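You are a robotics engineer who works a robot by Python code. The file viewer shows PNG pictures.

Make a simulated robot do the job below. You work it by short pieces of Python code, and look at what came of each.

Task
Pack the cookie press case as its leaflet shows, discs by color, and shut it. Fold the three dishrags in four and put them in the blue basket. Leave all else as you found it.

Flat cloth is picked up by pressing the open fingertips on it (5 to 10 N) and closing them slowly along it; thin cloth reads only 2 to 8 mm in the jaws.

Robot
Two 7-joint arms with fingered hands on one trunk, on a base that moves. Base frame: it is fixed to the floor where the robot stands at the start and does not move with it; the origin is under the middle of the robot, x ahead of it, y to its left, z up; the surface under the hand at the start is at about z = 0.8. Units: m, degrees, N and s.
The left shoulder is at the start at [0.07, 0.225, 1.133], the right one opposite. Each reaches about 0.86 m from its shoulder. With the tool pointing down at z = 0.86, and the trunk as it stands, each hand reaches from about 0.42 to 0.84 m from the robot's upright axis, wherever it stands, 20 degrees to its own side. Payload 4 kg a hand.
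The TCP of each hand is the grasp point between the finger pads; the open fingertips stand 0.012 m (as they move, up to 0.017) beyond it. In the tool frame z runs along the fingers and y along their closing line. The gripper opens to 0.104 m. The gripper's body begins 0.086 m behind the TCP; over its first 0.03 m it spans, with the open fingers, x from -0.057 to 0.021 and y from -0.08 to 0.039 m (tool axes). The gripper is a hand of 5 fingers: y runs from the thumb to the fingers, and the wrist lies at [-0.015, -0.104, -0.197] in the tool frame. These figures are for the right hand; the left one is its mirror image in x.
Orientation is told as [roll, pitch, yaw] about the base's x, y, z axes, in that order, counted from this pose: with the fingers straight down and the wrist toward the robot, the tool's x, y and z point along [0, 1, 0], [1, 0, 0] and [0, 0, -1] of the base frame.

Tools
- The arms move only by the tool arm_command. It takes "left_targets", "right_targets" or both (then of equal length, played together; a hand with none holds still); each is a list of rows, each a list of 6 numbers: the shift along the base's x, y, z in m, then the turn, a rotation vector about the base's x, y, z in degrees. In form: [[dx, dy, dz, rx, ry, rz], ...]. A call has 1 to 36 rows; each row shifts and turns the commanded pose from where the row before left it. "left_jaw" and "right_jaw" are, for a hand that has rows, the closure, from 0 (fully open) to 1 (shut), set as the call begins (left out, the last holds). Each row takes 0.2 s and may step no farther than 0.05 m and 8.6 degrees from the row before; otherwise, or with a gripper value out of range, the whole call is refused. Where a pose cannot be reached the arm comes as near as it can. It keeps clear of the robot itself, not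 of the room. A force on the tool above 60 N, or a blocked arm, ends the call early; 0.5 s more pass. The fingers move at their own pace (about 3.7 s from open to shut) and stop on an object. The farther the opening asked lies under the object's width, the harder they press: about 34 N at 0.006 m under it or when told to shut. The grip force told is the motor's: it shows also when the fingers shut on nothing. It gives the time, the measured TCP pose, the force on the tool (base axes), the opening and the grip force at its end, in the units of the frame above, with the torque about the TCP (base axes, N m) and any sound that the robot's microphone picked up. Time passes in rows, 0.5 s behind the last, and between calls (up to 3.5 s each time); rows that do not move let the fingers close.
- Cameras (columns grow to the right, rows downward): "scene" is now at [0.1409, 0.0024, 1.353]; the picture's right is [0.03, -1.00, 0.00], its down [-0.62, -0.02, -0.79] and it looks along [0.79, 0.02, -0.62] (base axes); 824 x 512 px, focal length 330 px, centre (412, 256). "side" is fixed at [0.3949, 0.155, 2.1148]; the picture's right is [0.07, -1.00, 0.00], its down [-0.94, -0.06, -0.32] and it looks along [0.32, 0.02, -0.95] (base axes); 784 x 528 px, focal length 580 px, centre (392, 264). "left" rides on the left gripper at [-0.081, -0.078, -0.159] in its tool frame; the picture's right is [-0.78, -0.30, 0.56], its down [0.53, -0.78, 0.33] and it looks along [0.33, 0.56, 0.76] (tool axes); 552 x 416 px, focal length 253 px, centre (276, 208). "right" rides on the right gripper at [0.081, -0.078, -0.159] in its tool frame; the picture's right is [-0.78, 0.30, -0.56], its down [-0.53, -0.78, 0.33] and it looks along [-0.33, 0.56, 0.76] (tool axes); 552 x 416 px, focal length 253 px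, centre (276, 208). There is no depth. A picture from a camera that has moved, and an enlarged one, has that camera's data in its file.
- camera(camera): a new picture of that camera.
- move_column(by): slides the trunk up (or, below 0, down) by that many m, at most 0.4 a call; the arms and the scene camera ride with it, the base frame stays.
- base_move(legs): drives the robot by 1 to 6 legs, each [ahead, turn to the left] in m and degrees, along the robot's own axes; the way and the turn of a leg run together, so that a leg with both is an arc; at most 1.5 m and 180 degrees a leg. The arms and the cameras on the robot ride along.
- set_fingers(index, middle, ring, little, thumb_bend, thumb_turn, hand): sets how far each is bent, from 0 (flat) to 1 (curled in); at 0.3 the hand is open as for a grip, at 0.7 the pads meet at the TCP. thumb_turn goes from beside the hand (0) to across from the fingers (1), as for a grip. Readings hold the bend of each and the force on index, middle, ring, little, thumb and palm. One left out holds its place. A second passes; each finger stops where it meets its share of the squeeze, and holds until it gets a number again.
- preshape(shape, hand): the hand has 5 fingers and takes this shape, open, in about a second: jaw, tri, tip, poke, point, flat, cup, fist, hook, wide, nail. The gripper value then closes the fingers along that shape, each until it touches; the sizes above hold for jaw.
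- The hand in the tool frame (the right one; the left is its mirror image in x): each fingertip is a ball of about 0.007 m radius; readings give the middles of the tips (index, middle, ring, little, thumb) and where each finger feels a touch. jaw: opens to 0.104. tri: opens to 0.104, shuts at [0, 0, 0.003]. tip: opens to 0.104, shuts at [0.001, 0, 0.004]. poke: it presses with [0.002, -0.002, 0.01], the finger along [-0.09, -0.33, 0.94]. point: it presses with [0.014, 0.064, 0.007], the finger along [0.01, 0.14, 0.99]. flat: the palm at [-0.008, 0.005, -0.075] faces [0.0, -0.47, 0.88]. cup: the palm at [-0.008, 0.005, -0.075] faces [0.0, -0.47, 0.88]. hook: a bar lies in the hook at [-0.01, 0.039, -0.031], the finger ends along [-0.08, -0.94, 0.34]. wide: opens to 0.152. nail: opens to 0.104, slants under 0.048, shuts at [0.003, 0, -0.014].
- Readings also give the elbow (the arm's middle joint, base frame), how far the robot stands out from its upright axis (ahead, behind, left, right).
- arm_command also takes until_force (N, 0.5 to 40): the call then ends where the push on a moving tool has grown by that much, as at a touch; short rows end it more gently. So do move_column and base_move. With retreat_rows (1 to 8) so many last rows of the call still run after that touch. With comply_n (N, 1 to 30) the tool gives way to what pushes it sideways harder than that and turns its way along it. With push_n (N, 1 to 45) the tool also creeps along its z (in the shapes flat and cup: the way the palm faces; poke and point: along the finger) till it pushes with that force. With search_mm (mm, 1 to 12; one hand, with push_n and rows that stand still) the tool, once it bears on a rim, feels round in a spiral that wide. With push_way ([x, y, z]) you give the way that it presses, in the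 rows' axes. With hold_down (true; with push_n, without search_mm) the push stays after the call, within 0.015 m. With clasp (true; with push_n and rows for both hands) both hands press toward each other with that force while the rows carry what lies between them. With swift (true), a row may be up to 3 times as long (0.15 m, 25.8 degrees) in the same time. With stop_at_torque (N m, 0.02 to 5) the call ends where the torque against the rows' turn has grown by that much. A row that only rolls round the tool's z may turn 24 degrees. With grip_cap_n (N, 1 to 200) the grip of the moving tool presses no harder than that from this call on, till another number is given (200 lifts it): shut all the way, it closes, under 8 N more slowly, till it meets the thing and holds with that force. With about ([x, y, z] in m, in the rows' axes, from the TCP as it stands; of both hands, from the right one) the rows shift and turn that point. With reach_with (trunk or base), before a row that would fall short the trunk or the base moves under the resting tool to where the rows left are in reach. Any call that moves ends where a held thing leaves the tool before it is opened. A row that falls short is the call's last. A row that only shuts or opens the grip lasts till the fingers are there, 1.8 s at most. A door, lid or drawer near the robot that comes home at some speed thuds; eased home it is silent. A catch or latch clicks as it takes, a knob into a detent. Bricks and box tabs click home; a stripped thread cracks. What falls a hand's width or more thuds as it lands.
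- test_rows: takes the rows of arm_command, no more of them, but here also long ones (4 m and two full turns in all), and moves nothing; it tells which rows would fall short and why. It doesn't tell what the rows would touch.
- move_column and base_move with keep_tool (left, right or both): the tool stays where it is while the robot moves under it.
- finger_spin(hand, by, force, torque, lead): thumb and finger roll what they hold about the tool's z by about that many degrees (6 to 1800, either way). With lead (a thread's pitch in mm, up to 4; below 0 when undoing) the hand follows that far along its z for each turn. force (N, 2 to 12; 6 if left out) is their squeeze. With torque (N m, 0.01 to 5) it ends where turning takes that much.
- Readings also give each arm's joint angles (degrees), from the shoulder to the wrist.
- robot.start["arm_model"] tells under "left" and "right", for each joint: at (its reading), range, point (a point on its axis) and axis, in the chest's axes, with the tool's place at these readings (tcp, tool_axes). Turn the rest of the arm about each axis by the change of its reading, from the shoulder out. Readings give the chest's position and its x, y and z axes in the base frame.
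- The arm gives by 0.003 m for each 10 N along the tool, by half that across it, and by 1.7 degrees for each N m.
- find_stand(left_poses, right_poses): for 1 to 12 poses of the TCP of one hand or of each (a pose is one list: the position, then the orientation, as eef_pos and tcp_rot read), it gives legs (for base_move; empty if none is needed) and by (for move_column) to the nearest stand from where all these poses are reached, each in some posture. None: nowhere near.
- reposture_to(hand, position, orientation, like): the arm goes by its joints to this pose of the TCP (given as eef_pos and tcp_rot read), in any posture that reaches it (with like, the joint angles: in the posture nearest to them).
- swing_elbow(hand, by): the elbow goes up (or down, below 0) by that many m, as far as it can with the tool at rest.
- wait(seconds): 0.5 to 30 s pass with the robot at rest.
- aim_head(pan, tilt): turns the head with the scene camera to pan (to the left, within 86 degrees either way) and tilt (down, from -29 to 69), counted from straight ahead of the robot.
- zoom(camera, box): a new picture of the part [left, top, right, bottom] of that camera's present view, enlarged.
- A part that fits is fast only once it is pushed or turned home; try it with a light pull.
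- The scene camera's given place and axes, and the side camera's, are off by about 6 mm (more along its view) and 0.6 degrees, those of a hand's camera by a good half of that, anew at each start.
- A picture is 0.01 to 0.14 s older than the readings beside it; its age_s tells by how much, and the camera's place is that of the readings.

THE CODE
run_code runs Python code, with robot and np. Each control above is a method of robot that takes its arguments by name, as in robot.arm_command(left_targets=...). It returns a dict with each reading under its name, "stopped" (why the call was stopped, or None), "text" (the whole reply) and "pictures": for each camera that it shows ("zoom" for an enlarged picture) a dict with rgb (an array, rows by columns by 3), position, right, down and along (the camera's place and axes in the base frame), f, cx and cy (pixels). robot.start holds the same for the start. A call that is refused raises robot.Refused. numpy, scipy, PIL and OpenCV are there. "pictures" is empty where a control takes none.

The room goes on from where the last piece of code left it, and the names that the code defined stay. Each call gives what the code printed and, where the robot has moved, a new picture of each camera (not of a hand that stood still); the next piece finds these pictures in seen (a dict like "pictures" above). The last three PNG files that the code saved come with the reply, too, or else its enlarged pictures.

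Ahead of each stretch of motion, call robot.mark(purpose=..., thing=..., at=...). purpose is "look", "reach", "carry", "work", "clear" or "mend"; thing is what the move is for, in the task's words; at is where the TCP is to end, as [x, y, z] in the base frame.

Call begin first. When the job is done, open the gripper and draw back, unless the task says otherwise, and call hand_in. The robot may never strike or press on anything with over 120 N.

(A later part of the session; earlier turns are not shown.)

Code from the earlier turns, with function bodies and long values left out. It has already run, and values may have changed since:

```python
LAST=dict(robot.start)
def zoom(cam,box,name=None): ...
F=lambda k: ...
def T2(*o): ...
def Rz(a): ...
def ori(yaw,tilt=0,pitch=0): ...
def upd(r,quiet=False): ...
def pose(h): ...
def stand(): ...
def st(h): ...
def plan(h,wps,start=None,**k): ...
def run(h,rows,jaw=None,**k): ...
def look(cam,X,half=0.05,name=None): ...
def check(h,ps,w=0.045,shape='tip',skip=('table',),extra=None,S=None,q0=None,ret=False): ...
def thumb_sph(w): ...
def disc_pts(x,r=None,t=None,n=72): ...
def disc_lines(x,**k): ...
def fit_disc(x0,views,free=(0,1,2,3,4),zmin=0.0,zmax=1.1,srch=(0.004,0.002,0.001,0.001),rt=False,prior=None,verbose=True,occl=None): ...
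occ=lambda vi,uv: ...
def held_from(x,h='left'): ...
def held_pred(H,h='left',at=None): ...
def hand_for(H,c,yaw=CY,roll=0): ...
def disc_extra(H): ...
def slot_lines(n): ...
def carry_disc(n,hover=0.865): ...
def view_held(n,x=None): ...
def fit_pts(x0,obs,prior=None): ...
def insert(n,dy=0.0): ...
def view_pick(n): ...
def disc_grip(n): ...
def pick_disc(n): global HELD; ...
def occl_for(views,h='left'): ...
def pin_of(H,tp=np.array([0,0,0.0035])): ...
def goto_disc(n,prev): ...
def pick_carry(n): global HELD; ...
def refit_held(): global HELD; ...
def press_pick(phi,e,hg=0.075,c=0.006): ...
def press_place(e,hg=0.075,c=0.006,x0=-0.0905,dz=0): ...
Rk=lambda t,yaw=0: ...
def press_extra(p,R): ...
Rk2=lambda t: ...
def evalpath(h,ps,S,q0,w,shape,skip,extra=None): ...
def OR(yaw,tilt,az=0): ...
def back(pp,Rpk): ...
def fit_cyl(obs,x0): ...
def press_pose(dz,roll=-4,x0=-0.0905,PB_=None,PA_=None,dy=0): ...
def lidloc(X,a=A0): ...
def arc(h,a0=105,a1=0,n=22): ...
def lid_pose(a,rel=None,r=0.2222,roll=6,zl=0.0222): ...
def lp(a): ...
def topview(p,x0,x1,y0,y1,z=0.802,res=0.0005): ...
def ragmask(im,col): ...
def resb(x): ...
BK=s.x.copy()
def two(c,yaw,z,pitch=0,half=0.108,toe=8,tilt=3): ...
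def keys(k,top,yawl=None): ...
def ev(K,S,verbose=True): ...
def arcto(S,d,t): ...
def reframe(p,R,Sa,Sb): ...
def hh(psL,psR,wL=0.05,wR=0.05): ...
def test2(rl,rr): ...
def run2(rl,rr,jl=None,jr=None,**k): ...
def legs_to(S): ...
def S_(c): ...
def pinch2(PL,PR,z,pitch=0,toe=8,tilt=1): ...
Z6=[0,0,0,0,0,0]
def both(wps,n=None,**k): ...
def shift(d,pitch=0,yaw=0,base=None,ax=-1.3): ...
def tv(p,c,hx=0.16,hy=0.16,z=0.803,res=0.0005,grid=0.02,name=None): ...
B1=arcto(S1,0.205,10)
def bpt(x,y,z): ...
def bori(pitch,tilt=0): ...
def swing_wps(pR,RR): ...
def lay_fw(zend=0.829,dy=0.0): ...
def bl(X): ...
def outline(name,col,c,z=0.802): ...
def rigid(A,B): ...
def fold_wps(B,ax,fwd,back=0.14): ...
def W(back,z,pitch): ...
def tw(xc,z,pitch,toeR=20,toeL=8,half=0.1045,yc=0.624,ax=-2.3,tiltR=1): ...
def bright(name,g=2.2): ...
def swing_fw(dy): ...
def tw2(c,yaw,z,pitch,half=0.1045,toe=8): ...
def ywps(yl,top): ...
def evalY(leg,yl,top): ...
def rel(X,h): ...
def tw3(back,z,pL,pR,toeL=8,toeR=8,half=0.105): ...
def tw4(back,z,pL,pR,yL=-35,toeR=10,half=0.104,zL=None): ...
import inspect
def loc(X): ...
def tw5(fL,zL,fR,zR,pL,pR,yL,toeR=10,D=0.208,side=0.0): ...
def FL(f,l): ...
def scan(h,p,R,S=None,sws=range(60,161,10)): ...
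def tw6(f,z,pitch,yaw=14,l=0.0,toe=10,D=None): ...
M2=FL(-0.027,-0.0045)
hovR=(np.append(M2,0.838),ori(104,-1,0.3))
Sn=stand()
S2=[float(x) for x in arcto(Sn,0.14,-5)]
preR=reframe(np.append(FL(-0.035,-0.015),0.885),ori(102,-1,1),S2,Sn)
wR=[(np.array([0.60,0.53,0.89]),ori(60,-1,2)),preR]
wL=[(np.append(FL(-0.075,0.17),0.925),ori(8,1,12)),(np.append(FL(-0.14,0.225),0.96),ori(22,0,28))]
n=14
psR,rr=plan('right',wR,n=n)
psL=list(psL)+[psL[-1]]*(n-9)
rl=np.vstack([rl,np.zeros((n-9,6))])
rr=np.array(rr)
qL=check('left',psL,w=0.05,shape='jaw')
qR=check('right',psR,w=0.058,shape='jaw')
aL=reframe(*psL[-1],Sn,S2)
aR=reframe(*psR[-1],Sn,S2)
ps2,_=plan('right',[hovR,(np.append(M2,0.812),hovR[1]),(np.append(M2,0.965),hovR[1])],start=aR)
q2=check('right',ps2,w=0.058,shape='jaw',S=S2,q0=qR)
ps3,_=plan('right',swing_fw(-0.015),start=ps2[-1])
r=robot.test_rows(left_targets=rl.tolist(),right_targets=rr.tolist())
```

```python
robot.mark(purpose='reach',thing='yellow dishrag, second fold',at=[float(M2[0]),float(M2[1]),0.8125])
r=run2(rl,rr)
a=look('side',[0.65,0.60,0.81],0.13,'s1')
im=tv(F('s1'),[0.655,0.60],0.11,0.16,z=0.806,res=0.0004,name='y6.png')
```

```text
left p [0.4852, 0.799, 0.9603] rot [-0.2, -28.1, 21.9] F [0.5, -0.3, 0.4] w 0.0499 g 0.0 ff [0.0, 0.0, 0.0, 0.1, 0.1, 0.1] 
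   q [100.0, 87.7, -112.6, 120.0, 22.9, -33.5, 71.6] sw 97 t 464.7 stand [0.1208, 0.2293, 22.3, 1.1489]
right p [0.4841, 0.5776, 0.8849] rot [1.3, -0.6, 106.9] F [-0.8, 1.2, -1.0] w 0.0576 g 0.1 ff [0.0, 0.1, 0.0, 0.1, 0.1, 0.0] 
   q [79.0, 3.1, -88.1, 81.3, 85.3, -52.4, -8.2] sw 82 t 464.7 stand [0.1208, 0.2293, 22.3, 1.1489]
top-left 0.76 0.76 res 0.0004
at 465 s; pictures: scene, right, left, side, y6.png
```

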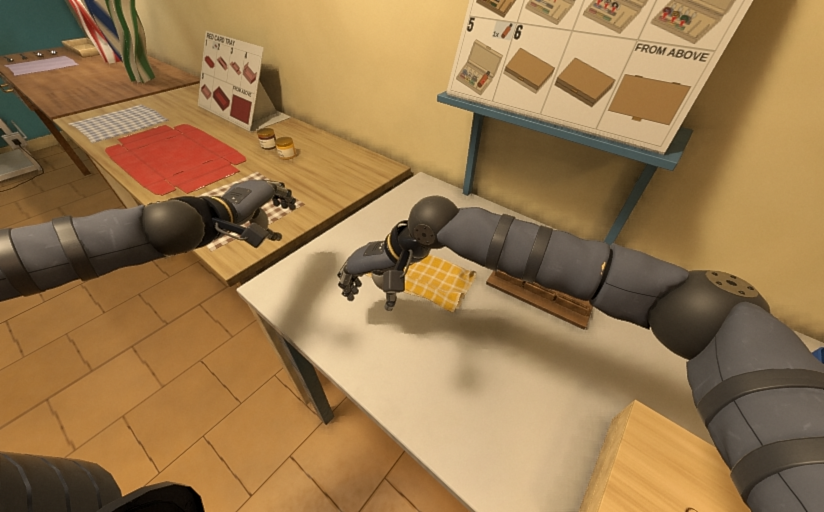

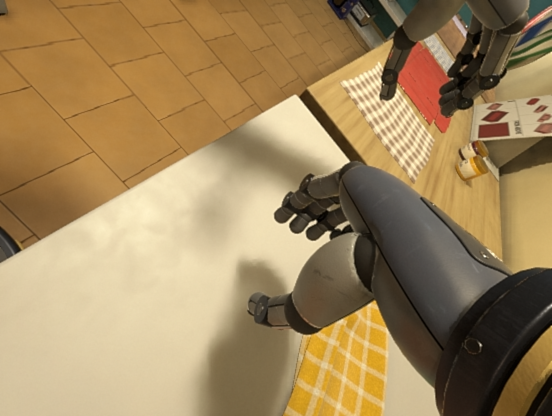

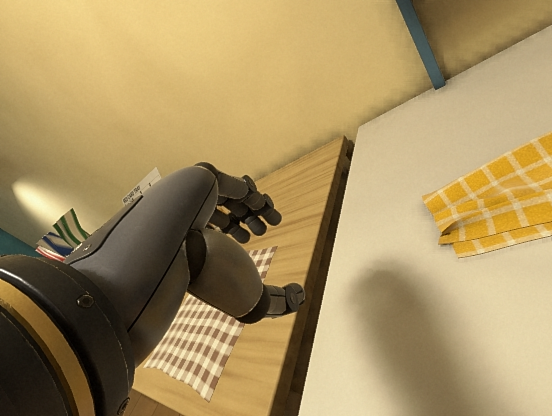

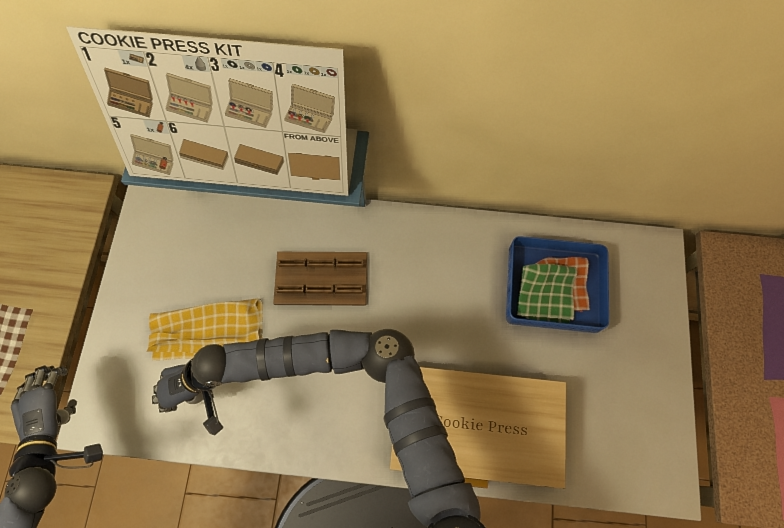

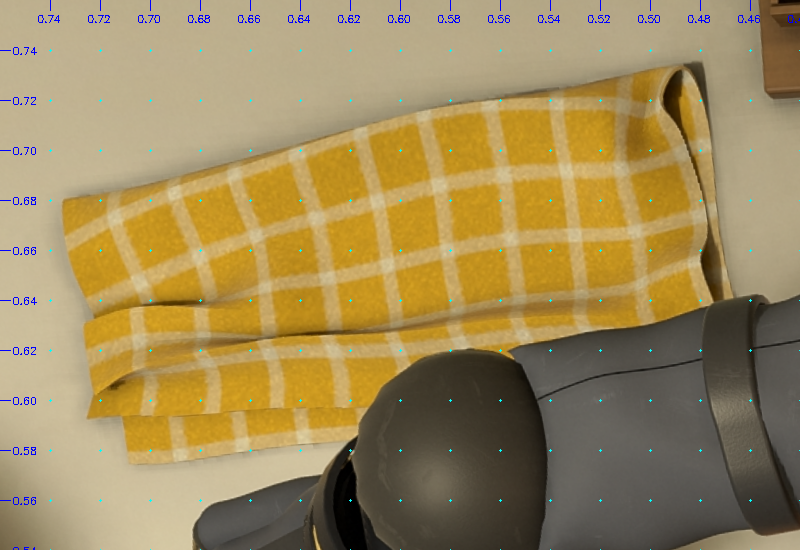

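```python
r=robot.base_move(legs=[[0.14,-5]]); upd(r); print(r['stopped']); st('left'); st('right')
t1=(np.append(M2,0.822),hovR[1])
ps,rows=plan('right',[(np.append(M2,0.85),hovR[1]),t1],n=5); check('right',ps,w=0.058,shape='jaw')
r=run('right',rows)
```

```text
None
left p [0.6665, 0.8109, 0.9607] rot [-0.2, -27.9, 16.6] F [-0.9, -0.2, -1.1] w 0.0499 g 0.0 ff [0.0, 0.0, 0.0, 0.0, 0.0, 0.0] 
   q [100.1, 87.7, -112.5, 120.0, 23.5, -33.5, 71.0] sw 97 t 466.6 stand [0.252, 0.2764, 16.9, 1.1489]
right p [0.6451, 0.5902, 0.8856] rot [1.1, -0.8, 101.6] F [-1.0, 0.4, -1.1] w 0.0576 g 0.0 ff [0.0, 0.1, 0.0, 0.0, 0.0, 0.1] 
   q [79.0, 3.3, -88.2, 81.8, 84.8, -52.1, -7.7] sw 82 t 466.6 stand [0.252, 0.2764, 16.9, 1.1489]
right 5 rows; hand (0.1225, 'rack', 30, 4) arm (0.1242, 'shelf', 9, 0) self (0.2097, 4) lim (22, 'j2', 4) err 0.0000 end sw 80 [73.0, -1.0, -90.0, 72.0, 85.0, -49.0, -18.0]
right p [0.651, 0.6045, 0.8215] rot [1.2, -0.4, 103.8] F [-1.2, 0.1, -1.5] w 0.0576 g 0.0 ff [0.0, 0.0, 0.0, 0.0, 0.1, 0.0] 
   q [72.4, -0.7, -89.6, 72.3, 84.7, -49.3, -17.5] sw 79 t 467.9 stand [0.253, 0.2767, 16.9, 1.1489]
at 468 s; pictures: scene, right, left, side
```

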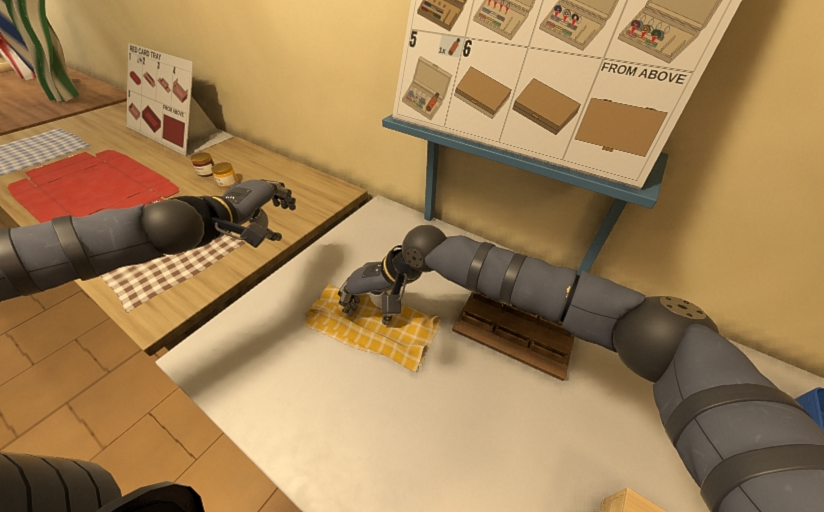

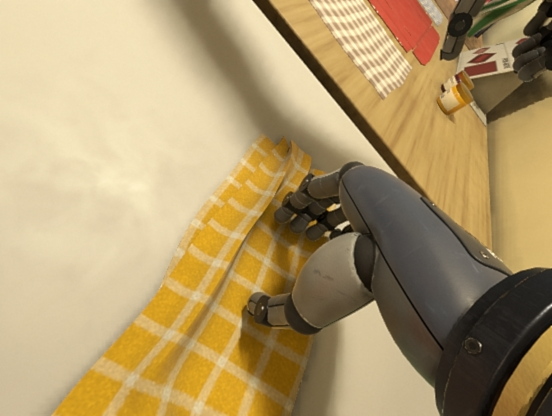

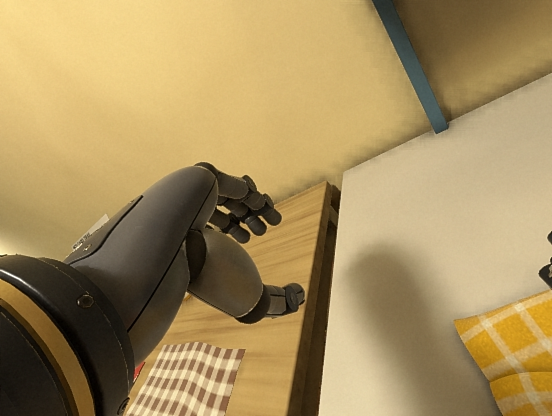

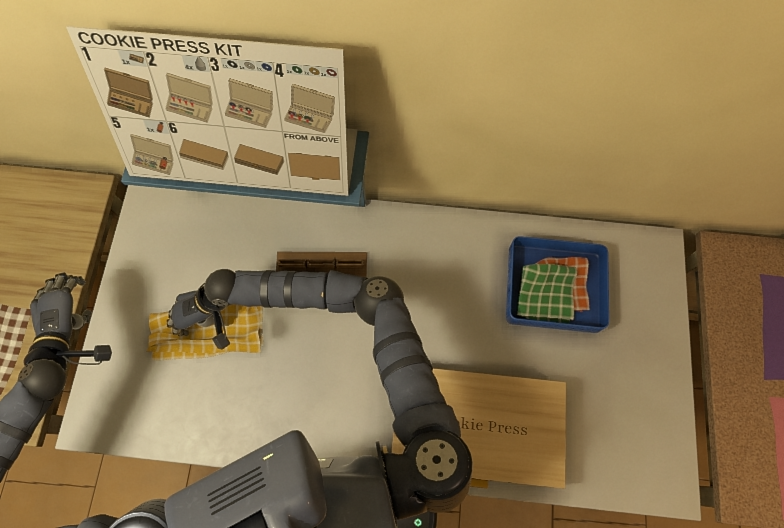

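```python
print(LAST['right_ft_torque'])
r=run('right',[[0,0,-0.004,0,0,0]]+[Z6]*5,push_n=9)
print(LAST['right_ft_torque'],LAST['right_force'],np.round(LAST['right_fingertips'],4).tolist())
p,R=pose('right'); print(np.round(np.array(LAST['right_fingertips'])@R.T+p,4))
c=zoom('right',[190,150,370,350],'r1')
```

```text
[0.02, -0.23, -0.2]
right p [0.6498, 0.6053, 0.8132] rot [1.0, -0.5, 103.7] F [0.1, -0.5, 10.0] w 0.0595 g 0.1 ff [0.0, 0.0, 0.0, 0.0, 0.1, 0.1] 
   q [71.4, -1.1, -89.9, 71.4, 84.0, -48.7, -17.9] sw 79 t 469.6 stand [0.2519, 0.2758, 16.9, 1.1489]
[-0.09, -0.08, -0.08] [0.1, -0.5, 10.0] [[0.0072, 0.0357, 0.0037], [-0.0105, 0.0357, 0.0043], [-0.0273, 0.0366, 0.001], [-0.0432, 0.0394, -0.0118], [0.0005, -0.0375, 0.0026]]
[[0.6343 0.6383 0.8099]
 [0.6515 0.6425 0.809 ]
 [0.6676 0.6473 0.812 ]
 [0.6827 0.6538 0.8246]
 [0.6581 0.5688 0.8103]]
at 470 s; pictures: scene, right, side, 927_zoom.png
```

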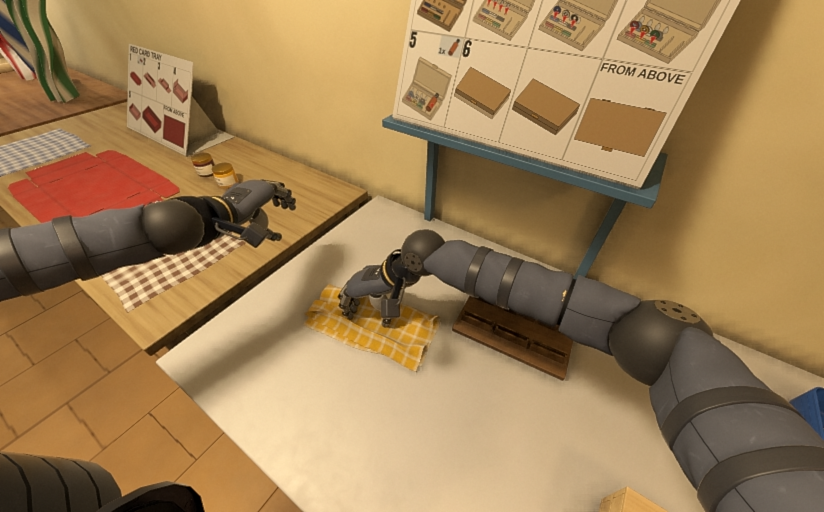

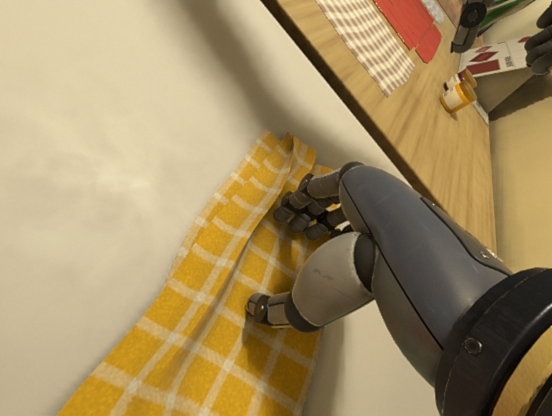

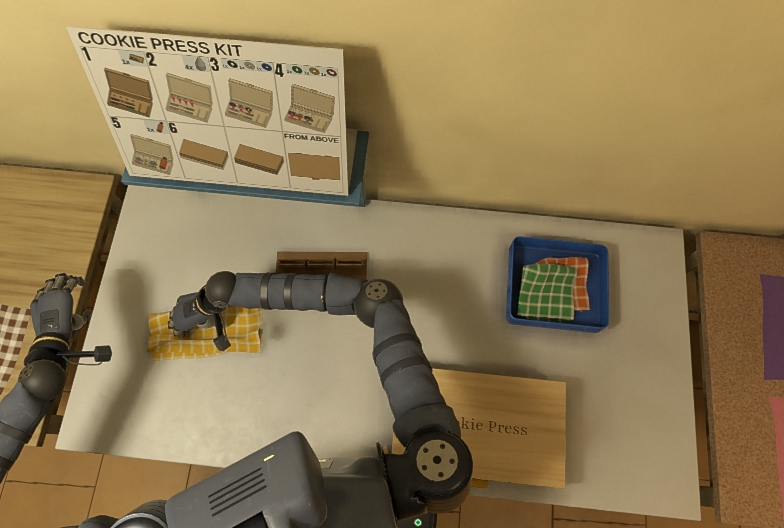

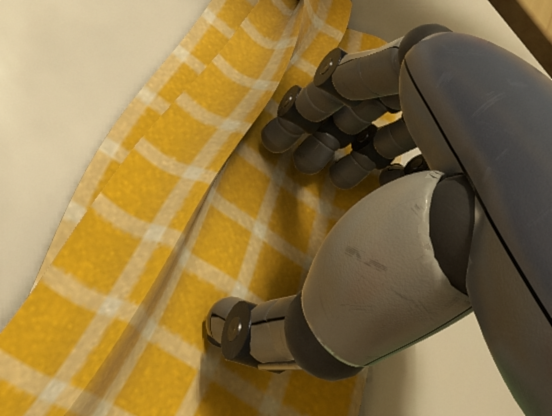

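```python
r=run('right',[Z6]*12,1,push_n=9,grip_cap_n=20)
print(np.round(LAST['right_fingertips'],4).tolist())
a=look('side',[0.65,0.60,0.81],0.13,'s1')
im=tv(F('s1'),[0.655,0.60],0.11,0.16,z=0.806,res=0.0004,name='y7.png')
c=zoom('right',[120,130,380,380],'r1'); bright('r1',1.3).save('r1.png')
```

```text
right p [0.6495, 0.6043, 0.8121] rot [1.0, -0.4, 103.9] F [-1.0, -0.4, 7.7] w 0.0 g 20.1 ff [0.0, 0.1, 0.0, 0.1, 0.0, 0.0] 
   q [71.3, -1.0, -89.8, 71.5, 84.0, -48.8, -18.1] sw 79 t 474.7 stand [0.2521, 0.2757, 16.9, 1.1489]
[[0.0051, -0.0006, 0.0032], [-0.0125, -0.0025, 0.0033], [-0.0274, -0.0004, 0.0006], [-0.043, 0.002, -0.0116], [0.0002, -0.0168, 0.0018]]
top-left 0.76 0.76 res 0.0004
at 475 s; pictures: scene, right, side, y7.png, r1.png
```

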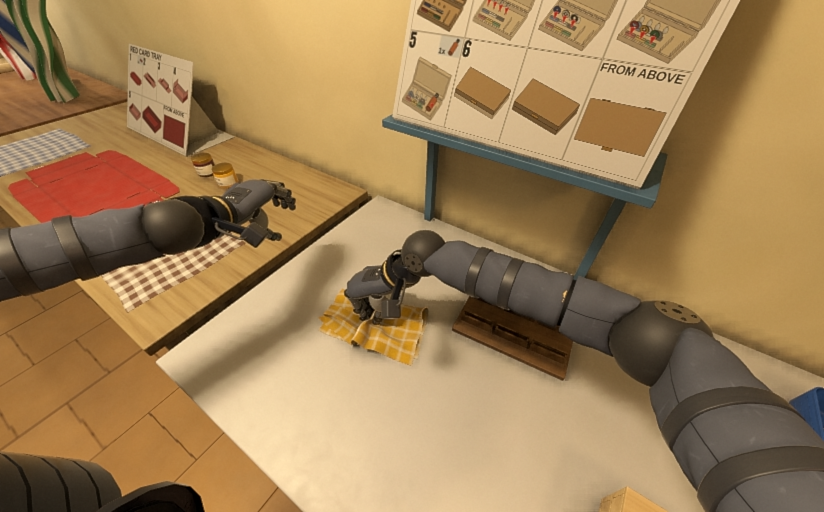

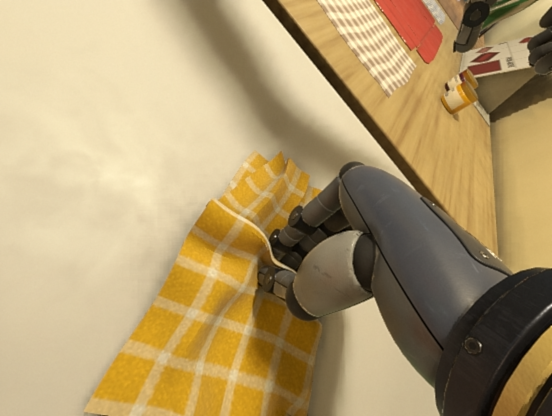

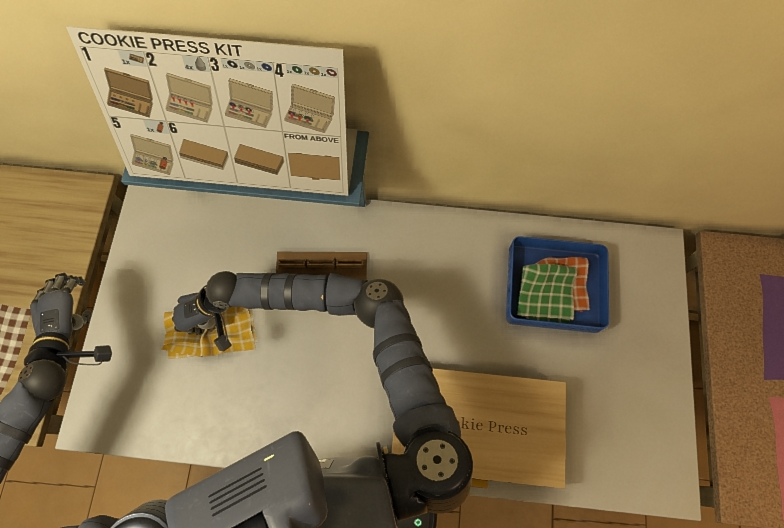

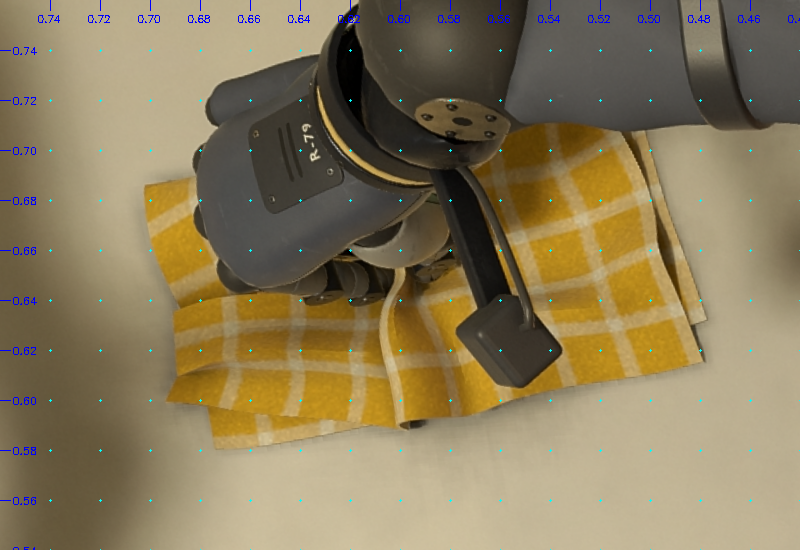

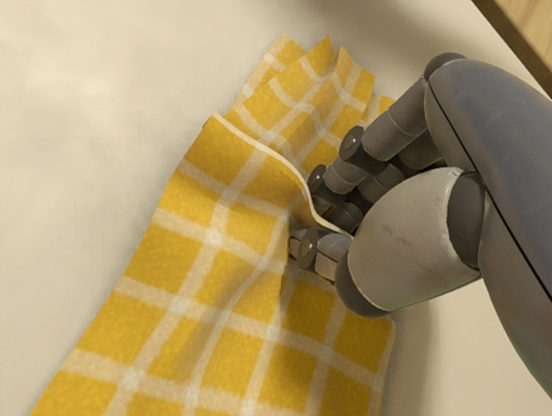

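```python
p,R=pose('right')
robot.mark(purpose='work',thing='yellow dishrag, second fold',at=[float(p[0]),float(p[1]),0.965])
ps,rows=plan('right',[(np.array([p[0],p[1],0.972]),R)],n=11)
r=run('right',rows)
a=look('scene',[0.65,0.60,0.90],0.11,'c1')
c=zoom('right',[100,130,400,416],'r1')
b=robot.camera(camera='left')
```

```text
right p [0.6505, 0.6045, 0.9669] rot [1.0, -0.4, 103.9] F [1.5, 0.3, -0.5] w 0.0 g 19.8 ff [0.0, 0.0, 0.1, 0.1, 0.2, 0.0] 
   q [84.9, -0.1, -80.6, 77.5, 90.8, -61.4, -11.2] sw 79 t 477.3 stand [0.2529, 0.2766, 16.9, 1.1487]
at 479 s; pictures: scene, right, side, 936_zoom.png, 937_zoom.png
```

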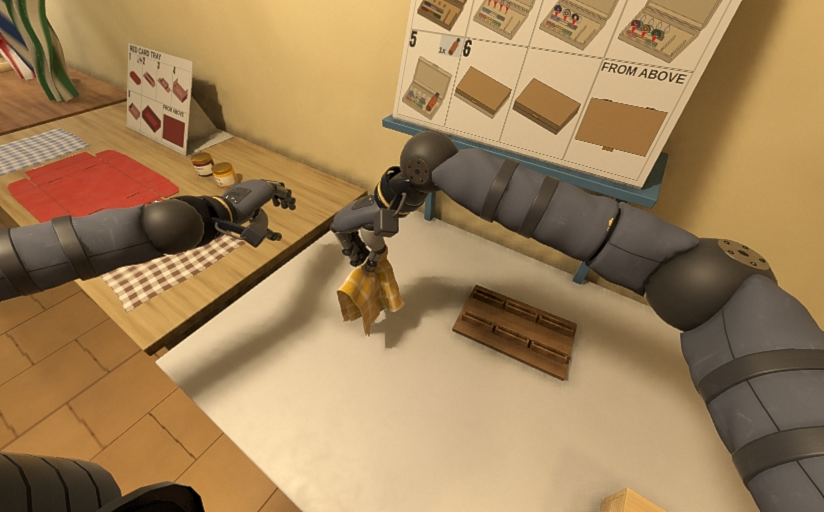

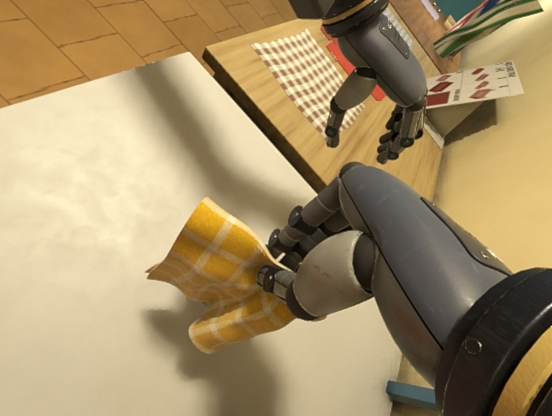

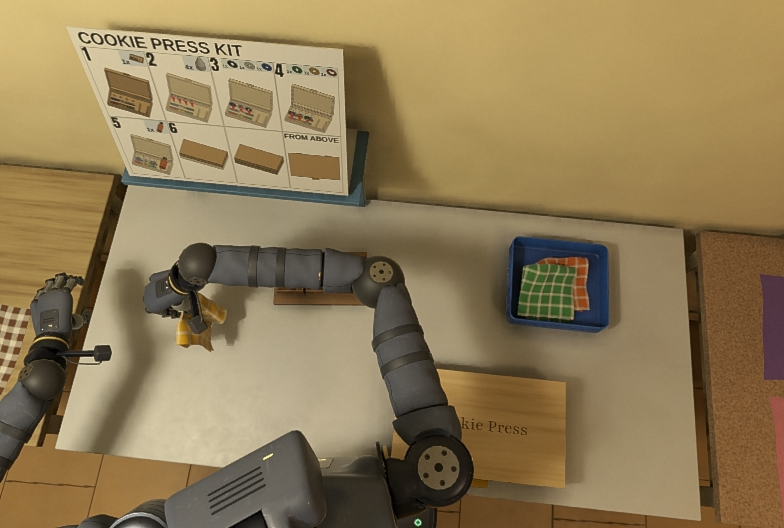

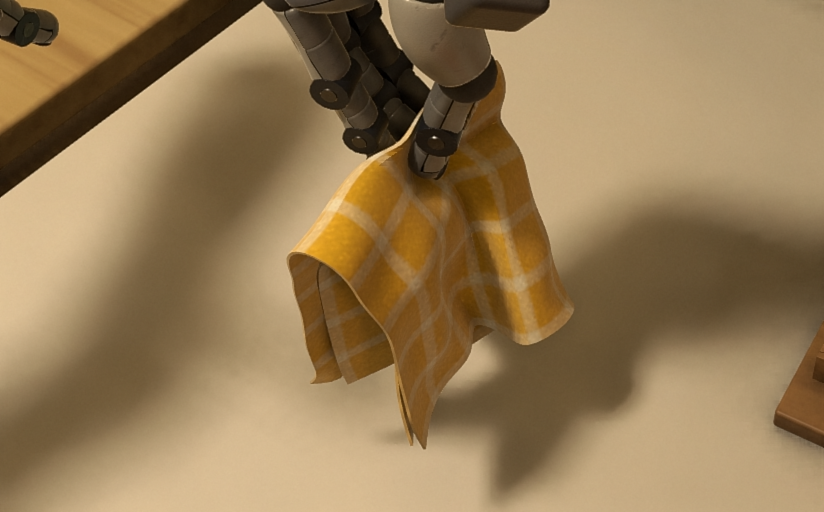

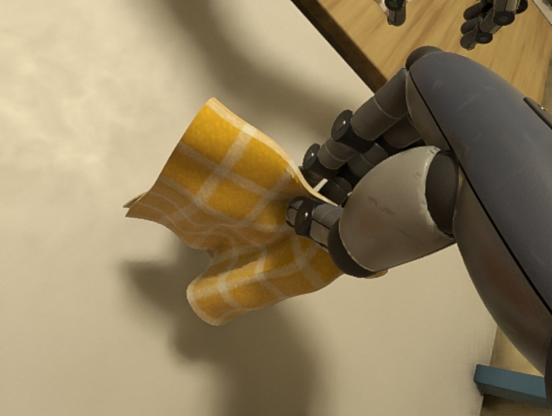

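```python
r=robot.aim_head(pan=-42,tilt=38); upd(r)
a=look('side',bpt(0,0,0.83),0.12,'b1')
c=look('scene',bpt(0,0,0.83),0.12,'b2')
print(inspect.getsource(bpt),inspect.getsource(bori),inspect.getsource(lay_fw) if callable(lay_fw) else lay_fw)
ps,rows=plan('right',swing_fw(-0.015)); print(len(rows)); q3=check('right',ps,w=0.01,shape='jaw')
```

```text
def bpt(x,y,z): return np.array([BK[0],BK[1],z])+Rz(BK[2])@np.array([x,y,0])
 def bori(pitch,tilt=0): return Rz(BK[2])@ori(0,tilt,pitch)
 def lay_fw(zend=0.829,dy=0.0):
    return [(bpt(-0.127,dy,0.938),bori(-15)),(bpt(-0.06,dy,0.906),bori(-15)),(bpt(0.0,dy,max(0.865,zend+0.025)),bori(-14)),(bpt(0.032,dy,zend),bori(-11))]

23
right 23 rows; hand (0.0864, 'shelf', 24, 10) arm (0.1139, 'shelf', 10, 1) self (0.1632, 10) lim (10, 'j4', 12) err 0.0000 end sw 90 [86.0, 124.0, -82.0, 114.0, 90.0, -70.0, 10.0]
at 480 s; pictures: scene, side, 942_zoom.png, 944_zoom.png
```

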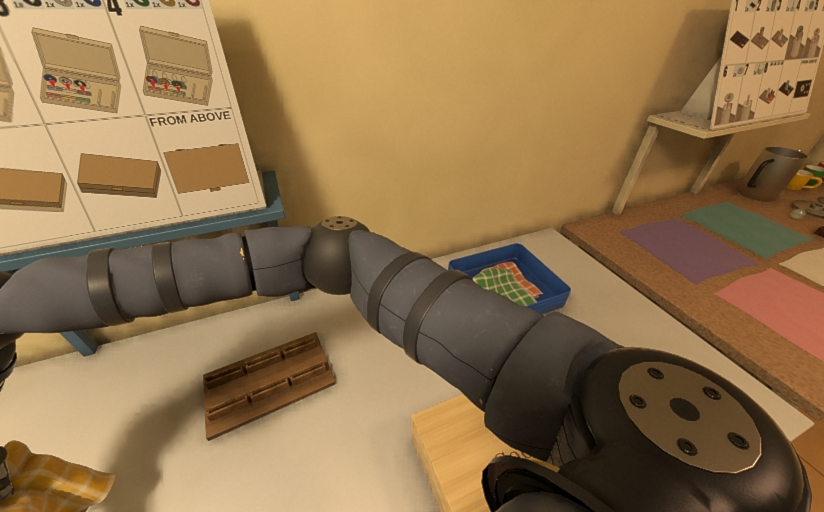

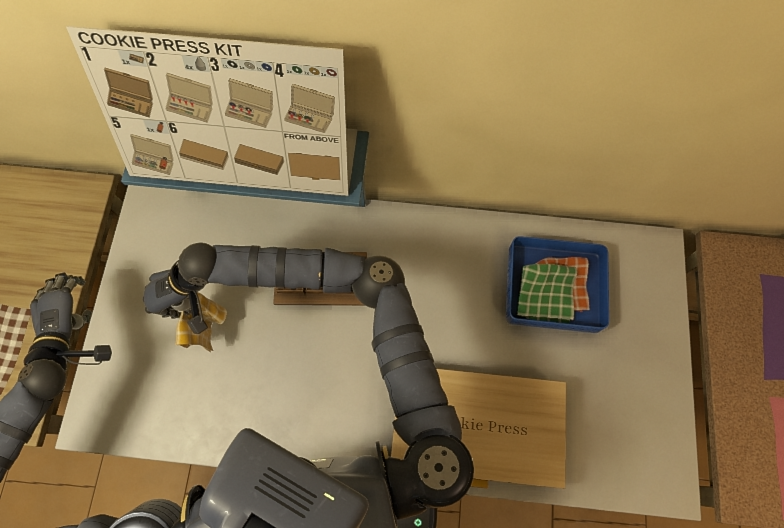

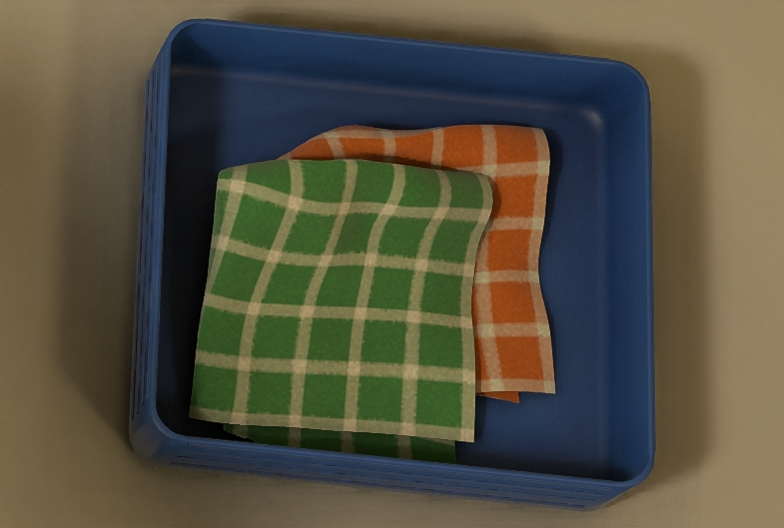

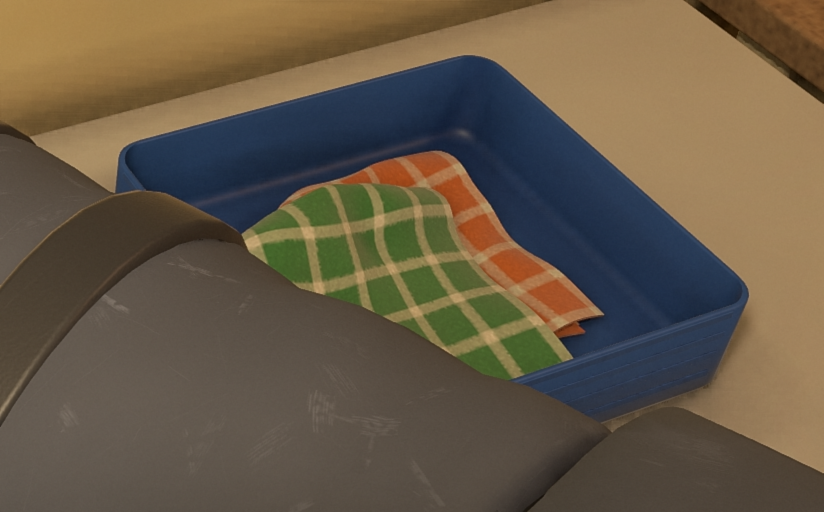

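```python
robot.mark(purpose='carry',thing='yellow dishrag',at=[float(x) for x in bpt(0.035,-0.015,0.86)])
r=run('right',rows)
a=look('side',bpt(-0.07,0,0.88),0.14,'b1')
c=look('scene',bpt(-0.10,0,0.89),0.14,'b2')
d=zoom('right',[100,130,400,416],'r1')
```

```text
right p [0.6701, -0.2103, 0.9645] rot [0.0, 14.1, -2.5] F [-0.6, 0.5, -0.6] w 0.0 g 20.0 ff [0.0, 0.1, 0.0, 0.1, 0.0, 0.1] 
   q [86.8, 124.5, -82.8, 113.8, 89.8, -70.8, 9.6] sw 89 t 485.4 stand [0.253, 0.2764, 16.9, 1.1493]
at 486 s; pictures: scene, right, side, 948_zoom.png, 950_zoom.png, 951_zoom.png
```

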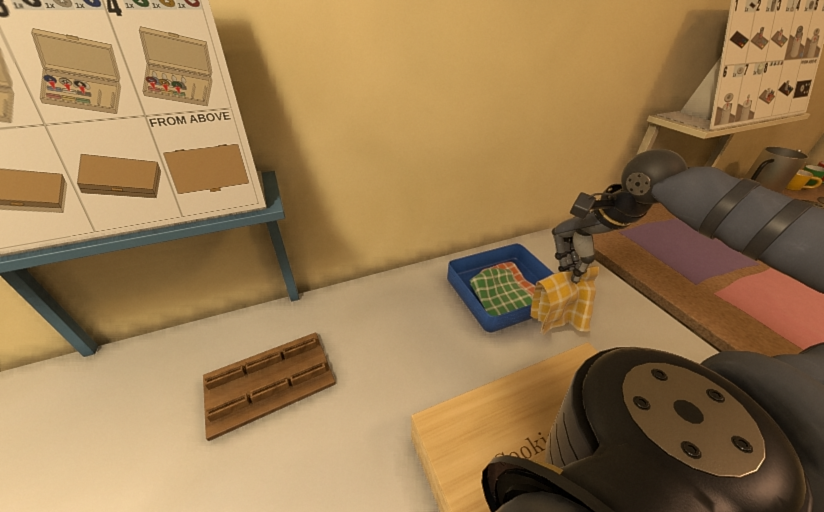

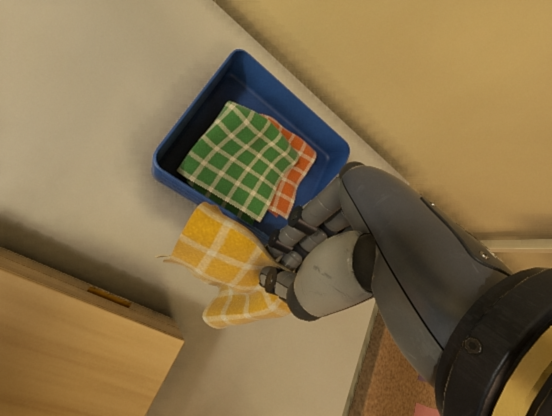

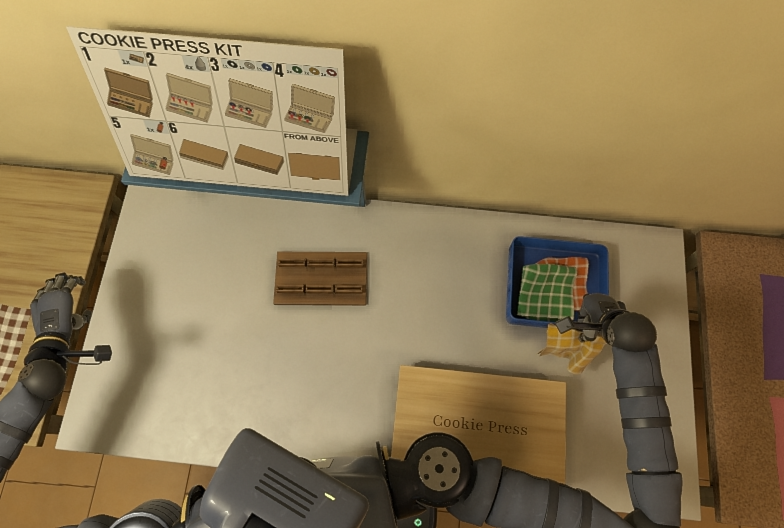

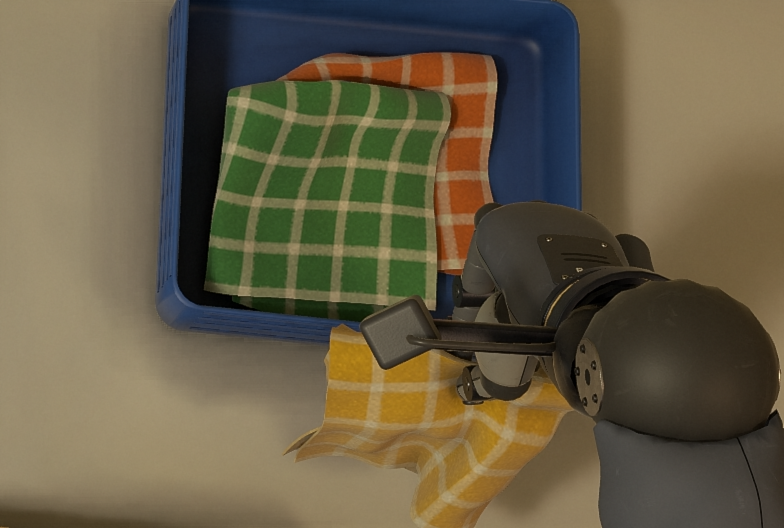

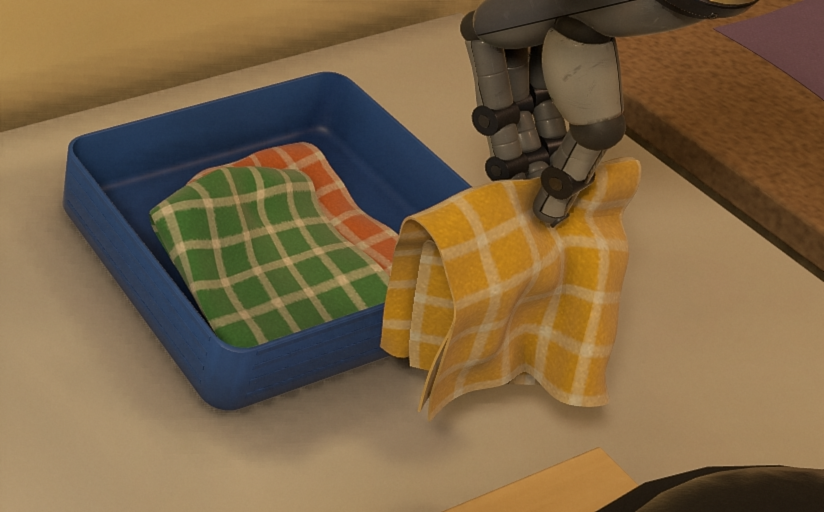

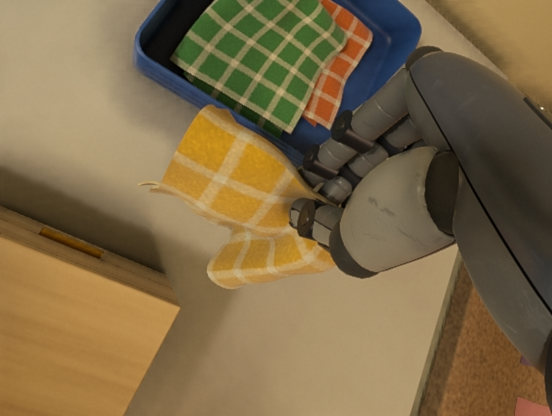

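```python
def bl2(X): 
    v=Rz(-BK[2])@(np.array(X)-[BK[0],BK[1],0]); return np.round(v,4)
for nm,o in [('nearL',(('b2',430,420),('b1',296,461))),('nearL r',(('r1',158,191),('b1',296,461))),('farL',(('b2',381,347),('b1',333,328))),('farL r',(('r1',207,107),('b1',333,328))),('topL',(('b2',412,217),('b1',326,400))),('nearR',(('b2',607,404),('r1',225,288)))]:
    X,e=T2(*o); print(nm,bl2(X),e)
print(bl2(pose('right')[0]))
```

```text
nearL [-0.1771  0.0427  0.8604] [0.0004 0.0004]
nearL r [-0.1749  0.0392  0.8485] [0.0011 0.0011]
farL [-0.101   0.0129  0.8276] [0.0077 0.0077]
farL r [-0.1332  0.0526  0.9701] [0.0014 0.0014]
topL [-0.1632  0.0676  0.9909] [0.0118 0.0118]
nearR [-0.2116 -0.0303  0.8788] [0.0015 0.0015]
[-0.138  -0.0163  0.9645]
at 486 s; pictures: none, as the robot has not moved
```

```python
dy=-0.015
wps=[(bpt(-0.130,dy,0.938),bori(-15)),(bpt(-0.06,dy,0.908),bori(-15)),(bpt(0.003,dy,0.888),bori(-15))]
ps,rows=plan('right',wps,n=11); check('right',ps,w=0.01,shape='jaw')
r=run('right',rows)
a=look('side',bpt(-0.02,0,0.86),0.13,'b1')
c=look('scene',bpt(-0.04,0,0.86),0.12,'b2')
d=zoom('right',[100,130,400,416],'r1')
```

```text
right 11 rows; hand (0.053, 'bkF', 28, 5) arm (0.2067, 'wall', 17, 10) self (0.3186, 0) lim (23, 'j2', 0) err 0.0000 end sw 97 [85.0, 98.0, -93.0, 88.0, 87.0, -60.0, 10.0]
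right p [0.811, -0.2142, 0.8887] rot [0.1, 15.1, -2.2] F [-1.5, 1.5, -2.0] w 0.0 g 20.2 ff [0.0, 0.0, 0.0, 0.0, 0.1, 0.1] 
   q [83.4, 98.7, -91.9, 88.1, 87.6, -60.1, 9.9] sw 97 t 488.6 stand [0.2531, 0.2762, 16.9, 1.1482]
at 489 s; pictures: scene, right, side, 955_zoom.png, 957_zoom.png, 958_zoom.png
```

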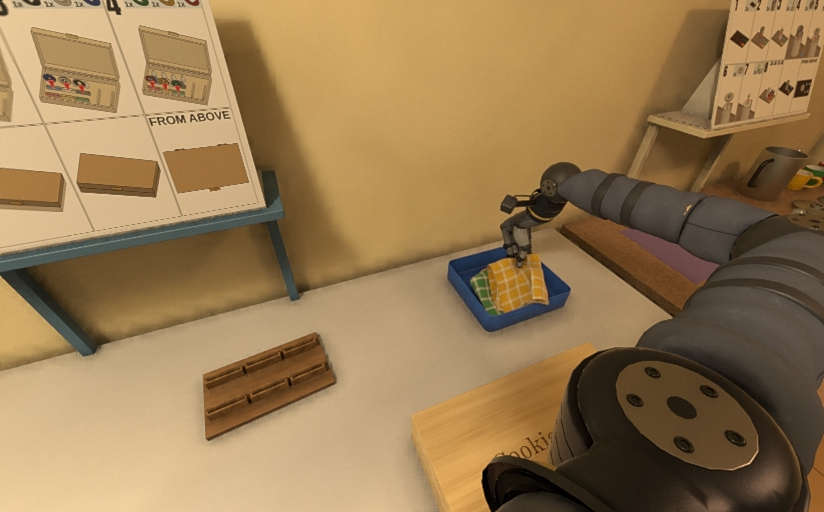

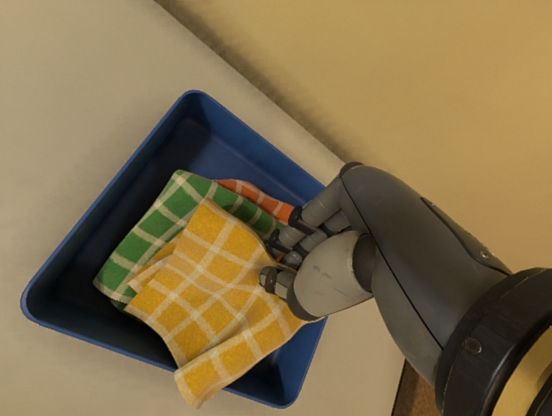

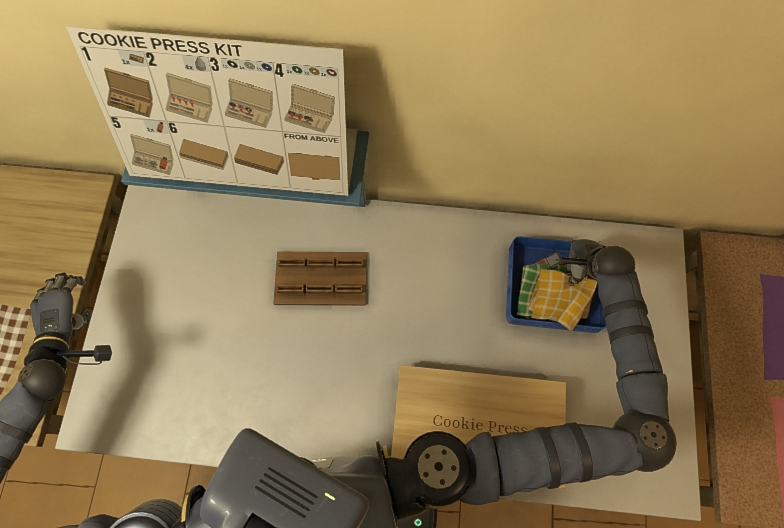

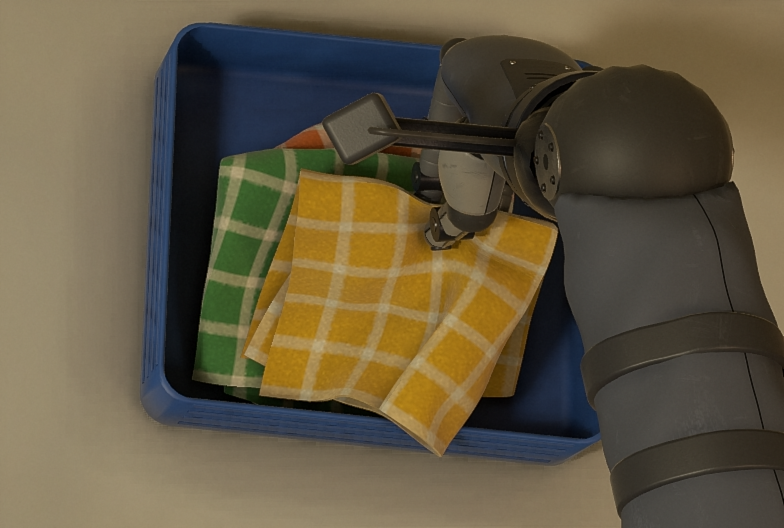

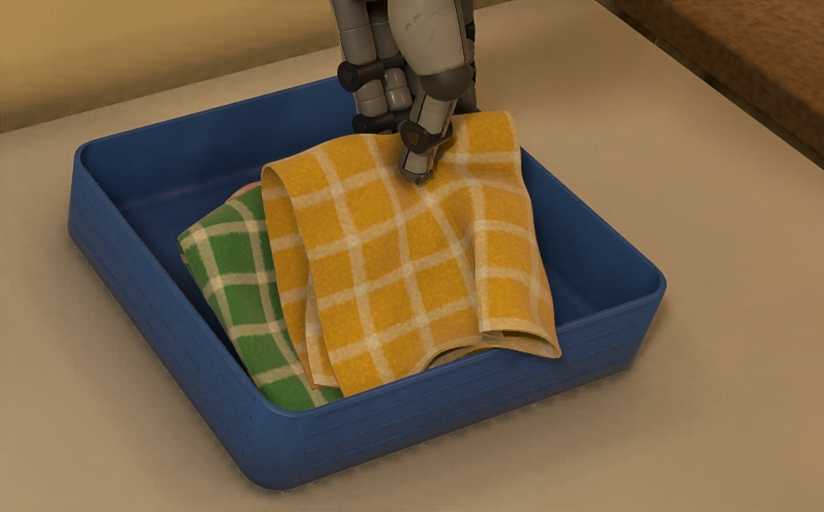

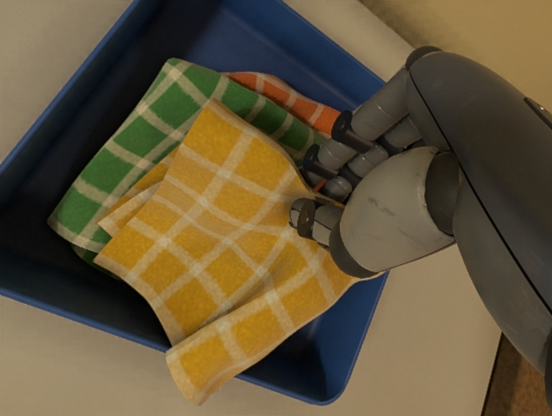

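```python
wps=[(bpt(0.030,-0.011,0.880),bori(-15)),(bpt(0.043,-0.009,0.866),bori(-14))]
ps,rows=plan('right',wps,n=5); check('right',ps,w=0.036,shape='jaw')
r=run('right',rows)
a=look('side',bpt(-0.0,0,0.85),0.12,'b1')
c=look('scene',bpt(-0.02,0,0.85),0.11,'b2')
d=zoom('right',[100,130,400,416],'r1')
```

```text
right 5 rows; hand (0.0166, 'bkB', 8, 4) arm (0.1704, 'wall', 17, 4) self (0.3629, 0) lim (49, 'j2', 0) err 0.0000 end sw 100 [82.0, 91.0, -94.0, 80.0, 89.0, -55.0, 9.0]
right p [0.8515, -0.2113, 0.8661] rot [0.0, 13.7, -2.6] F [-1.6, -0.1, -0.4] w 0.0 g 20.2 ff [0.0, 0.1, 0.0, 0.1, 0.1, 0.0] 
   q [81.1, 91.8, -93.2, 80.1, 88.6, -55.1, 9.3] sw 100 t 490.1 stand [0.2529, 0.2762, 16.9, 1.1482]
at 490 s; pictures: scene, right, side, 962_zoom.png, 964_zoom.png, 965_zoom.png
```

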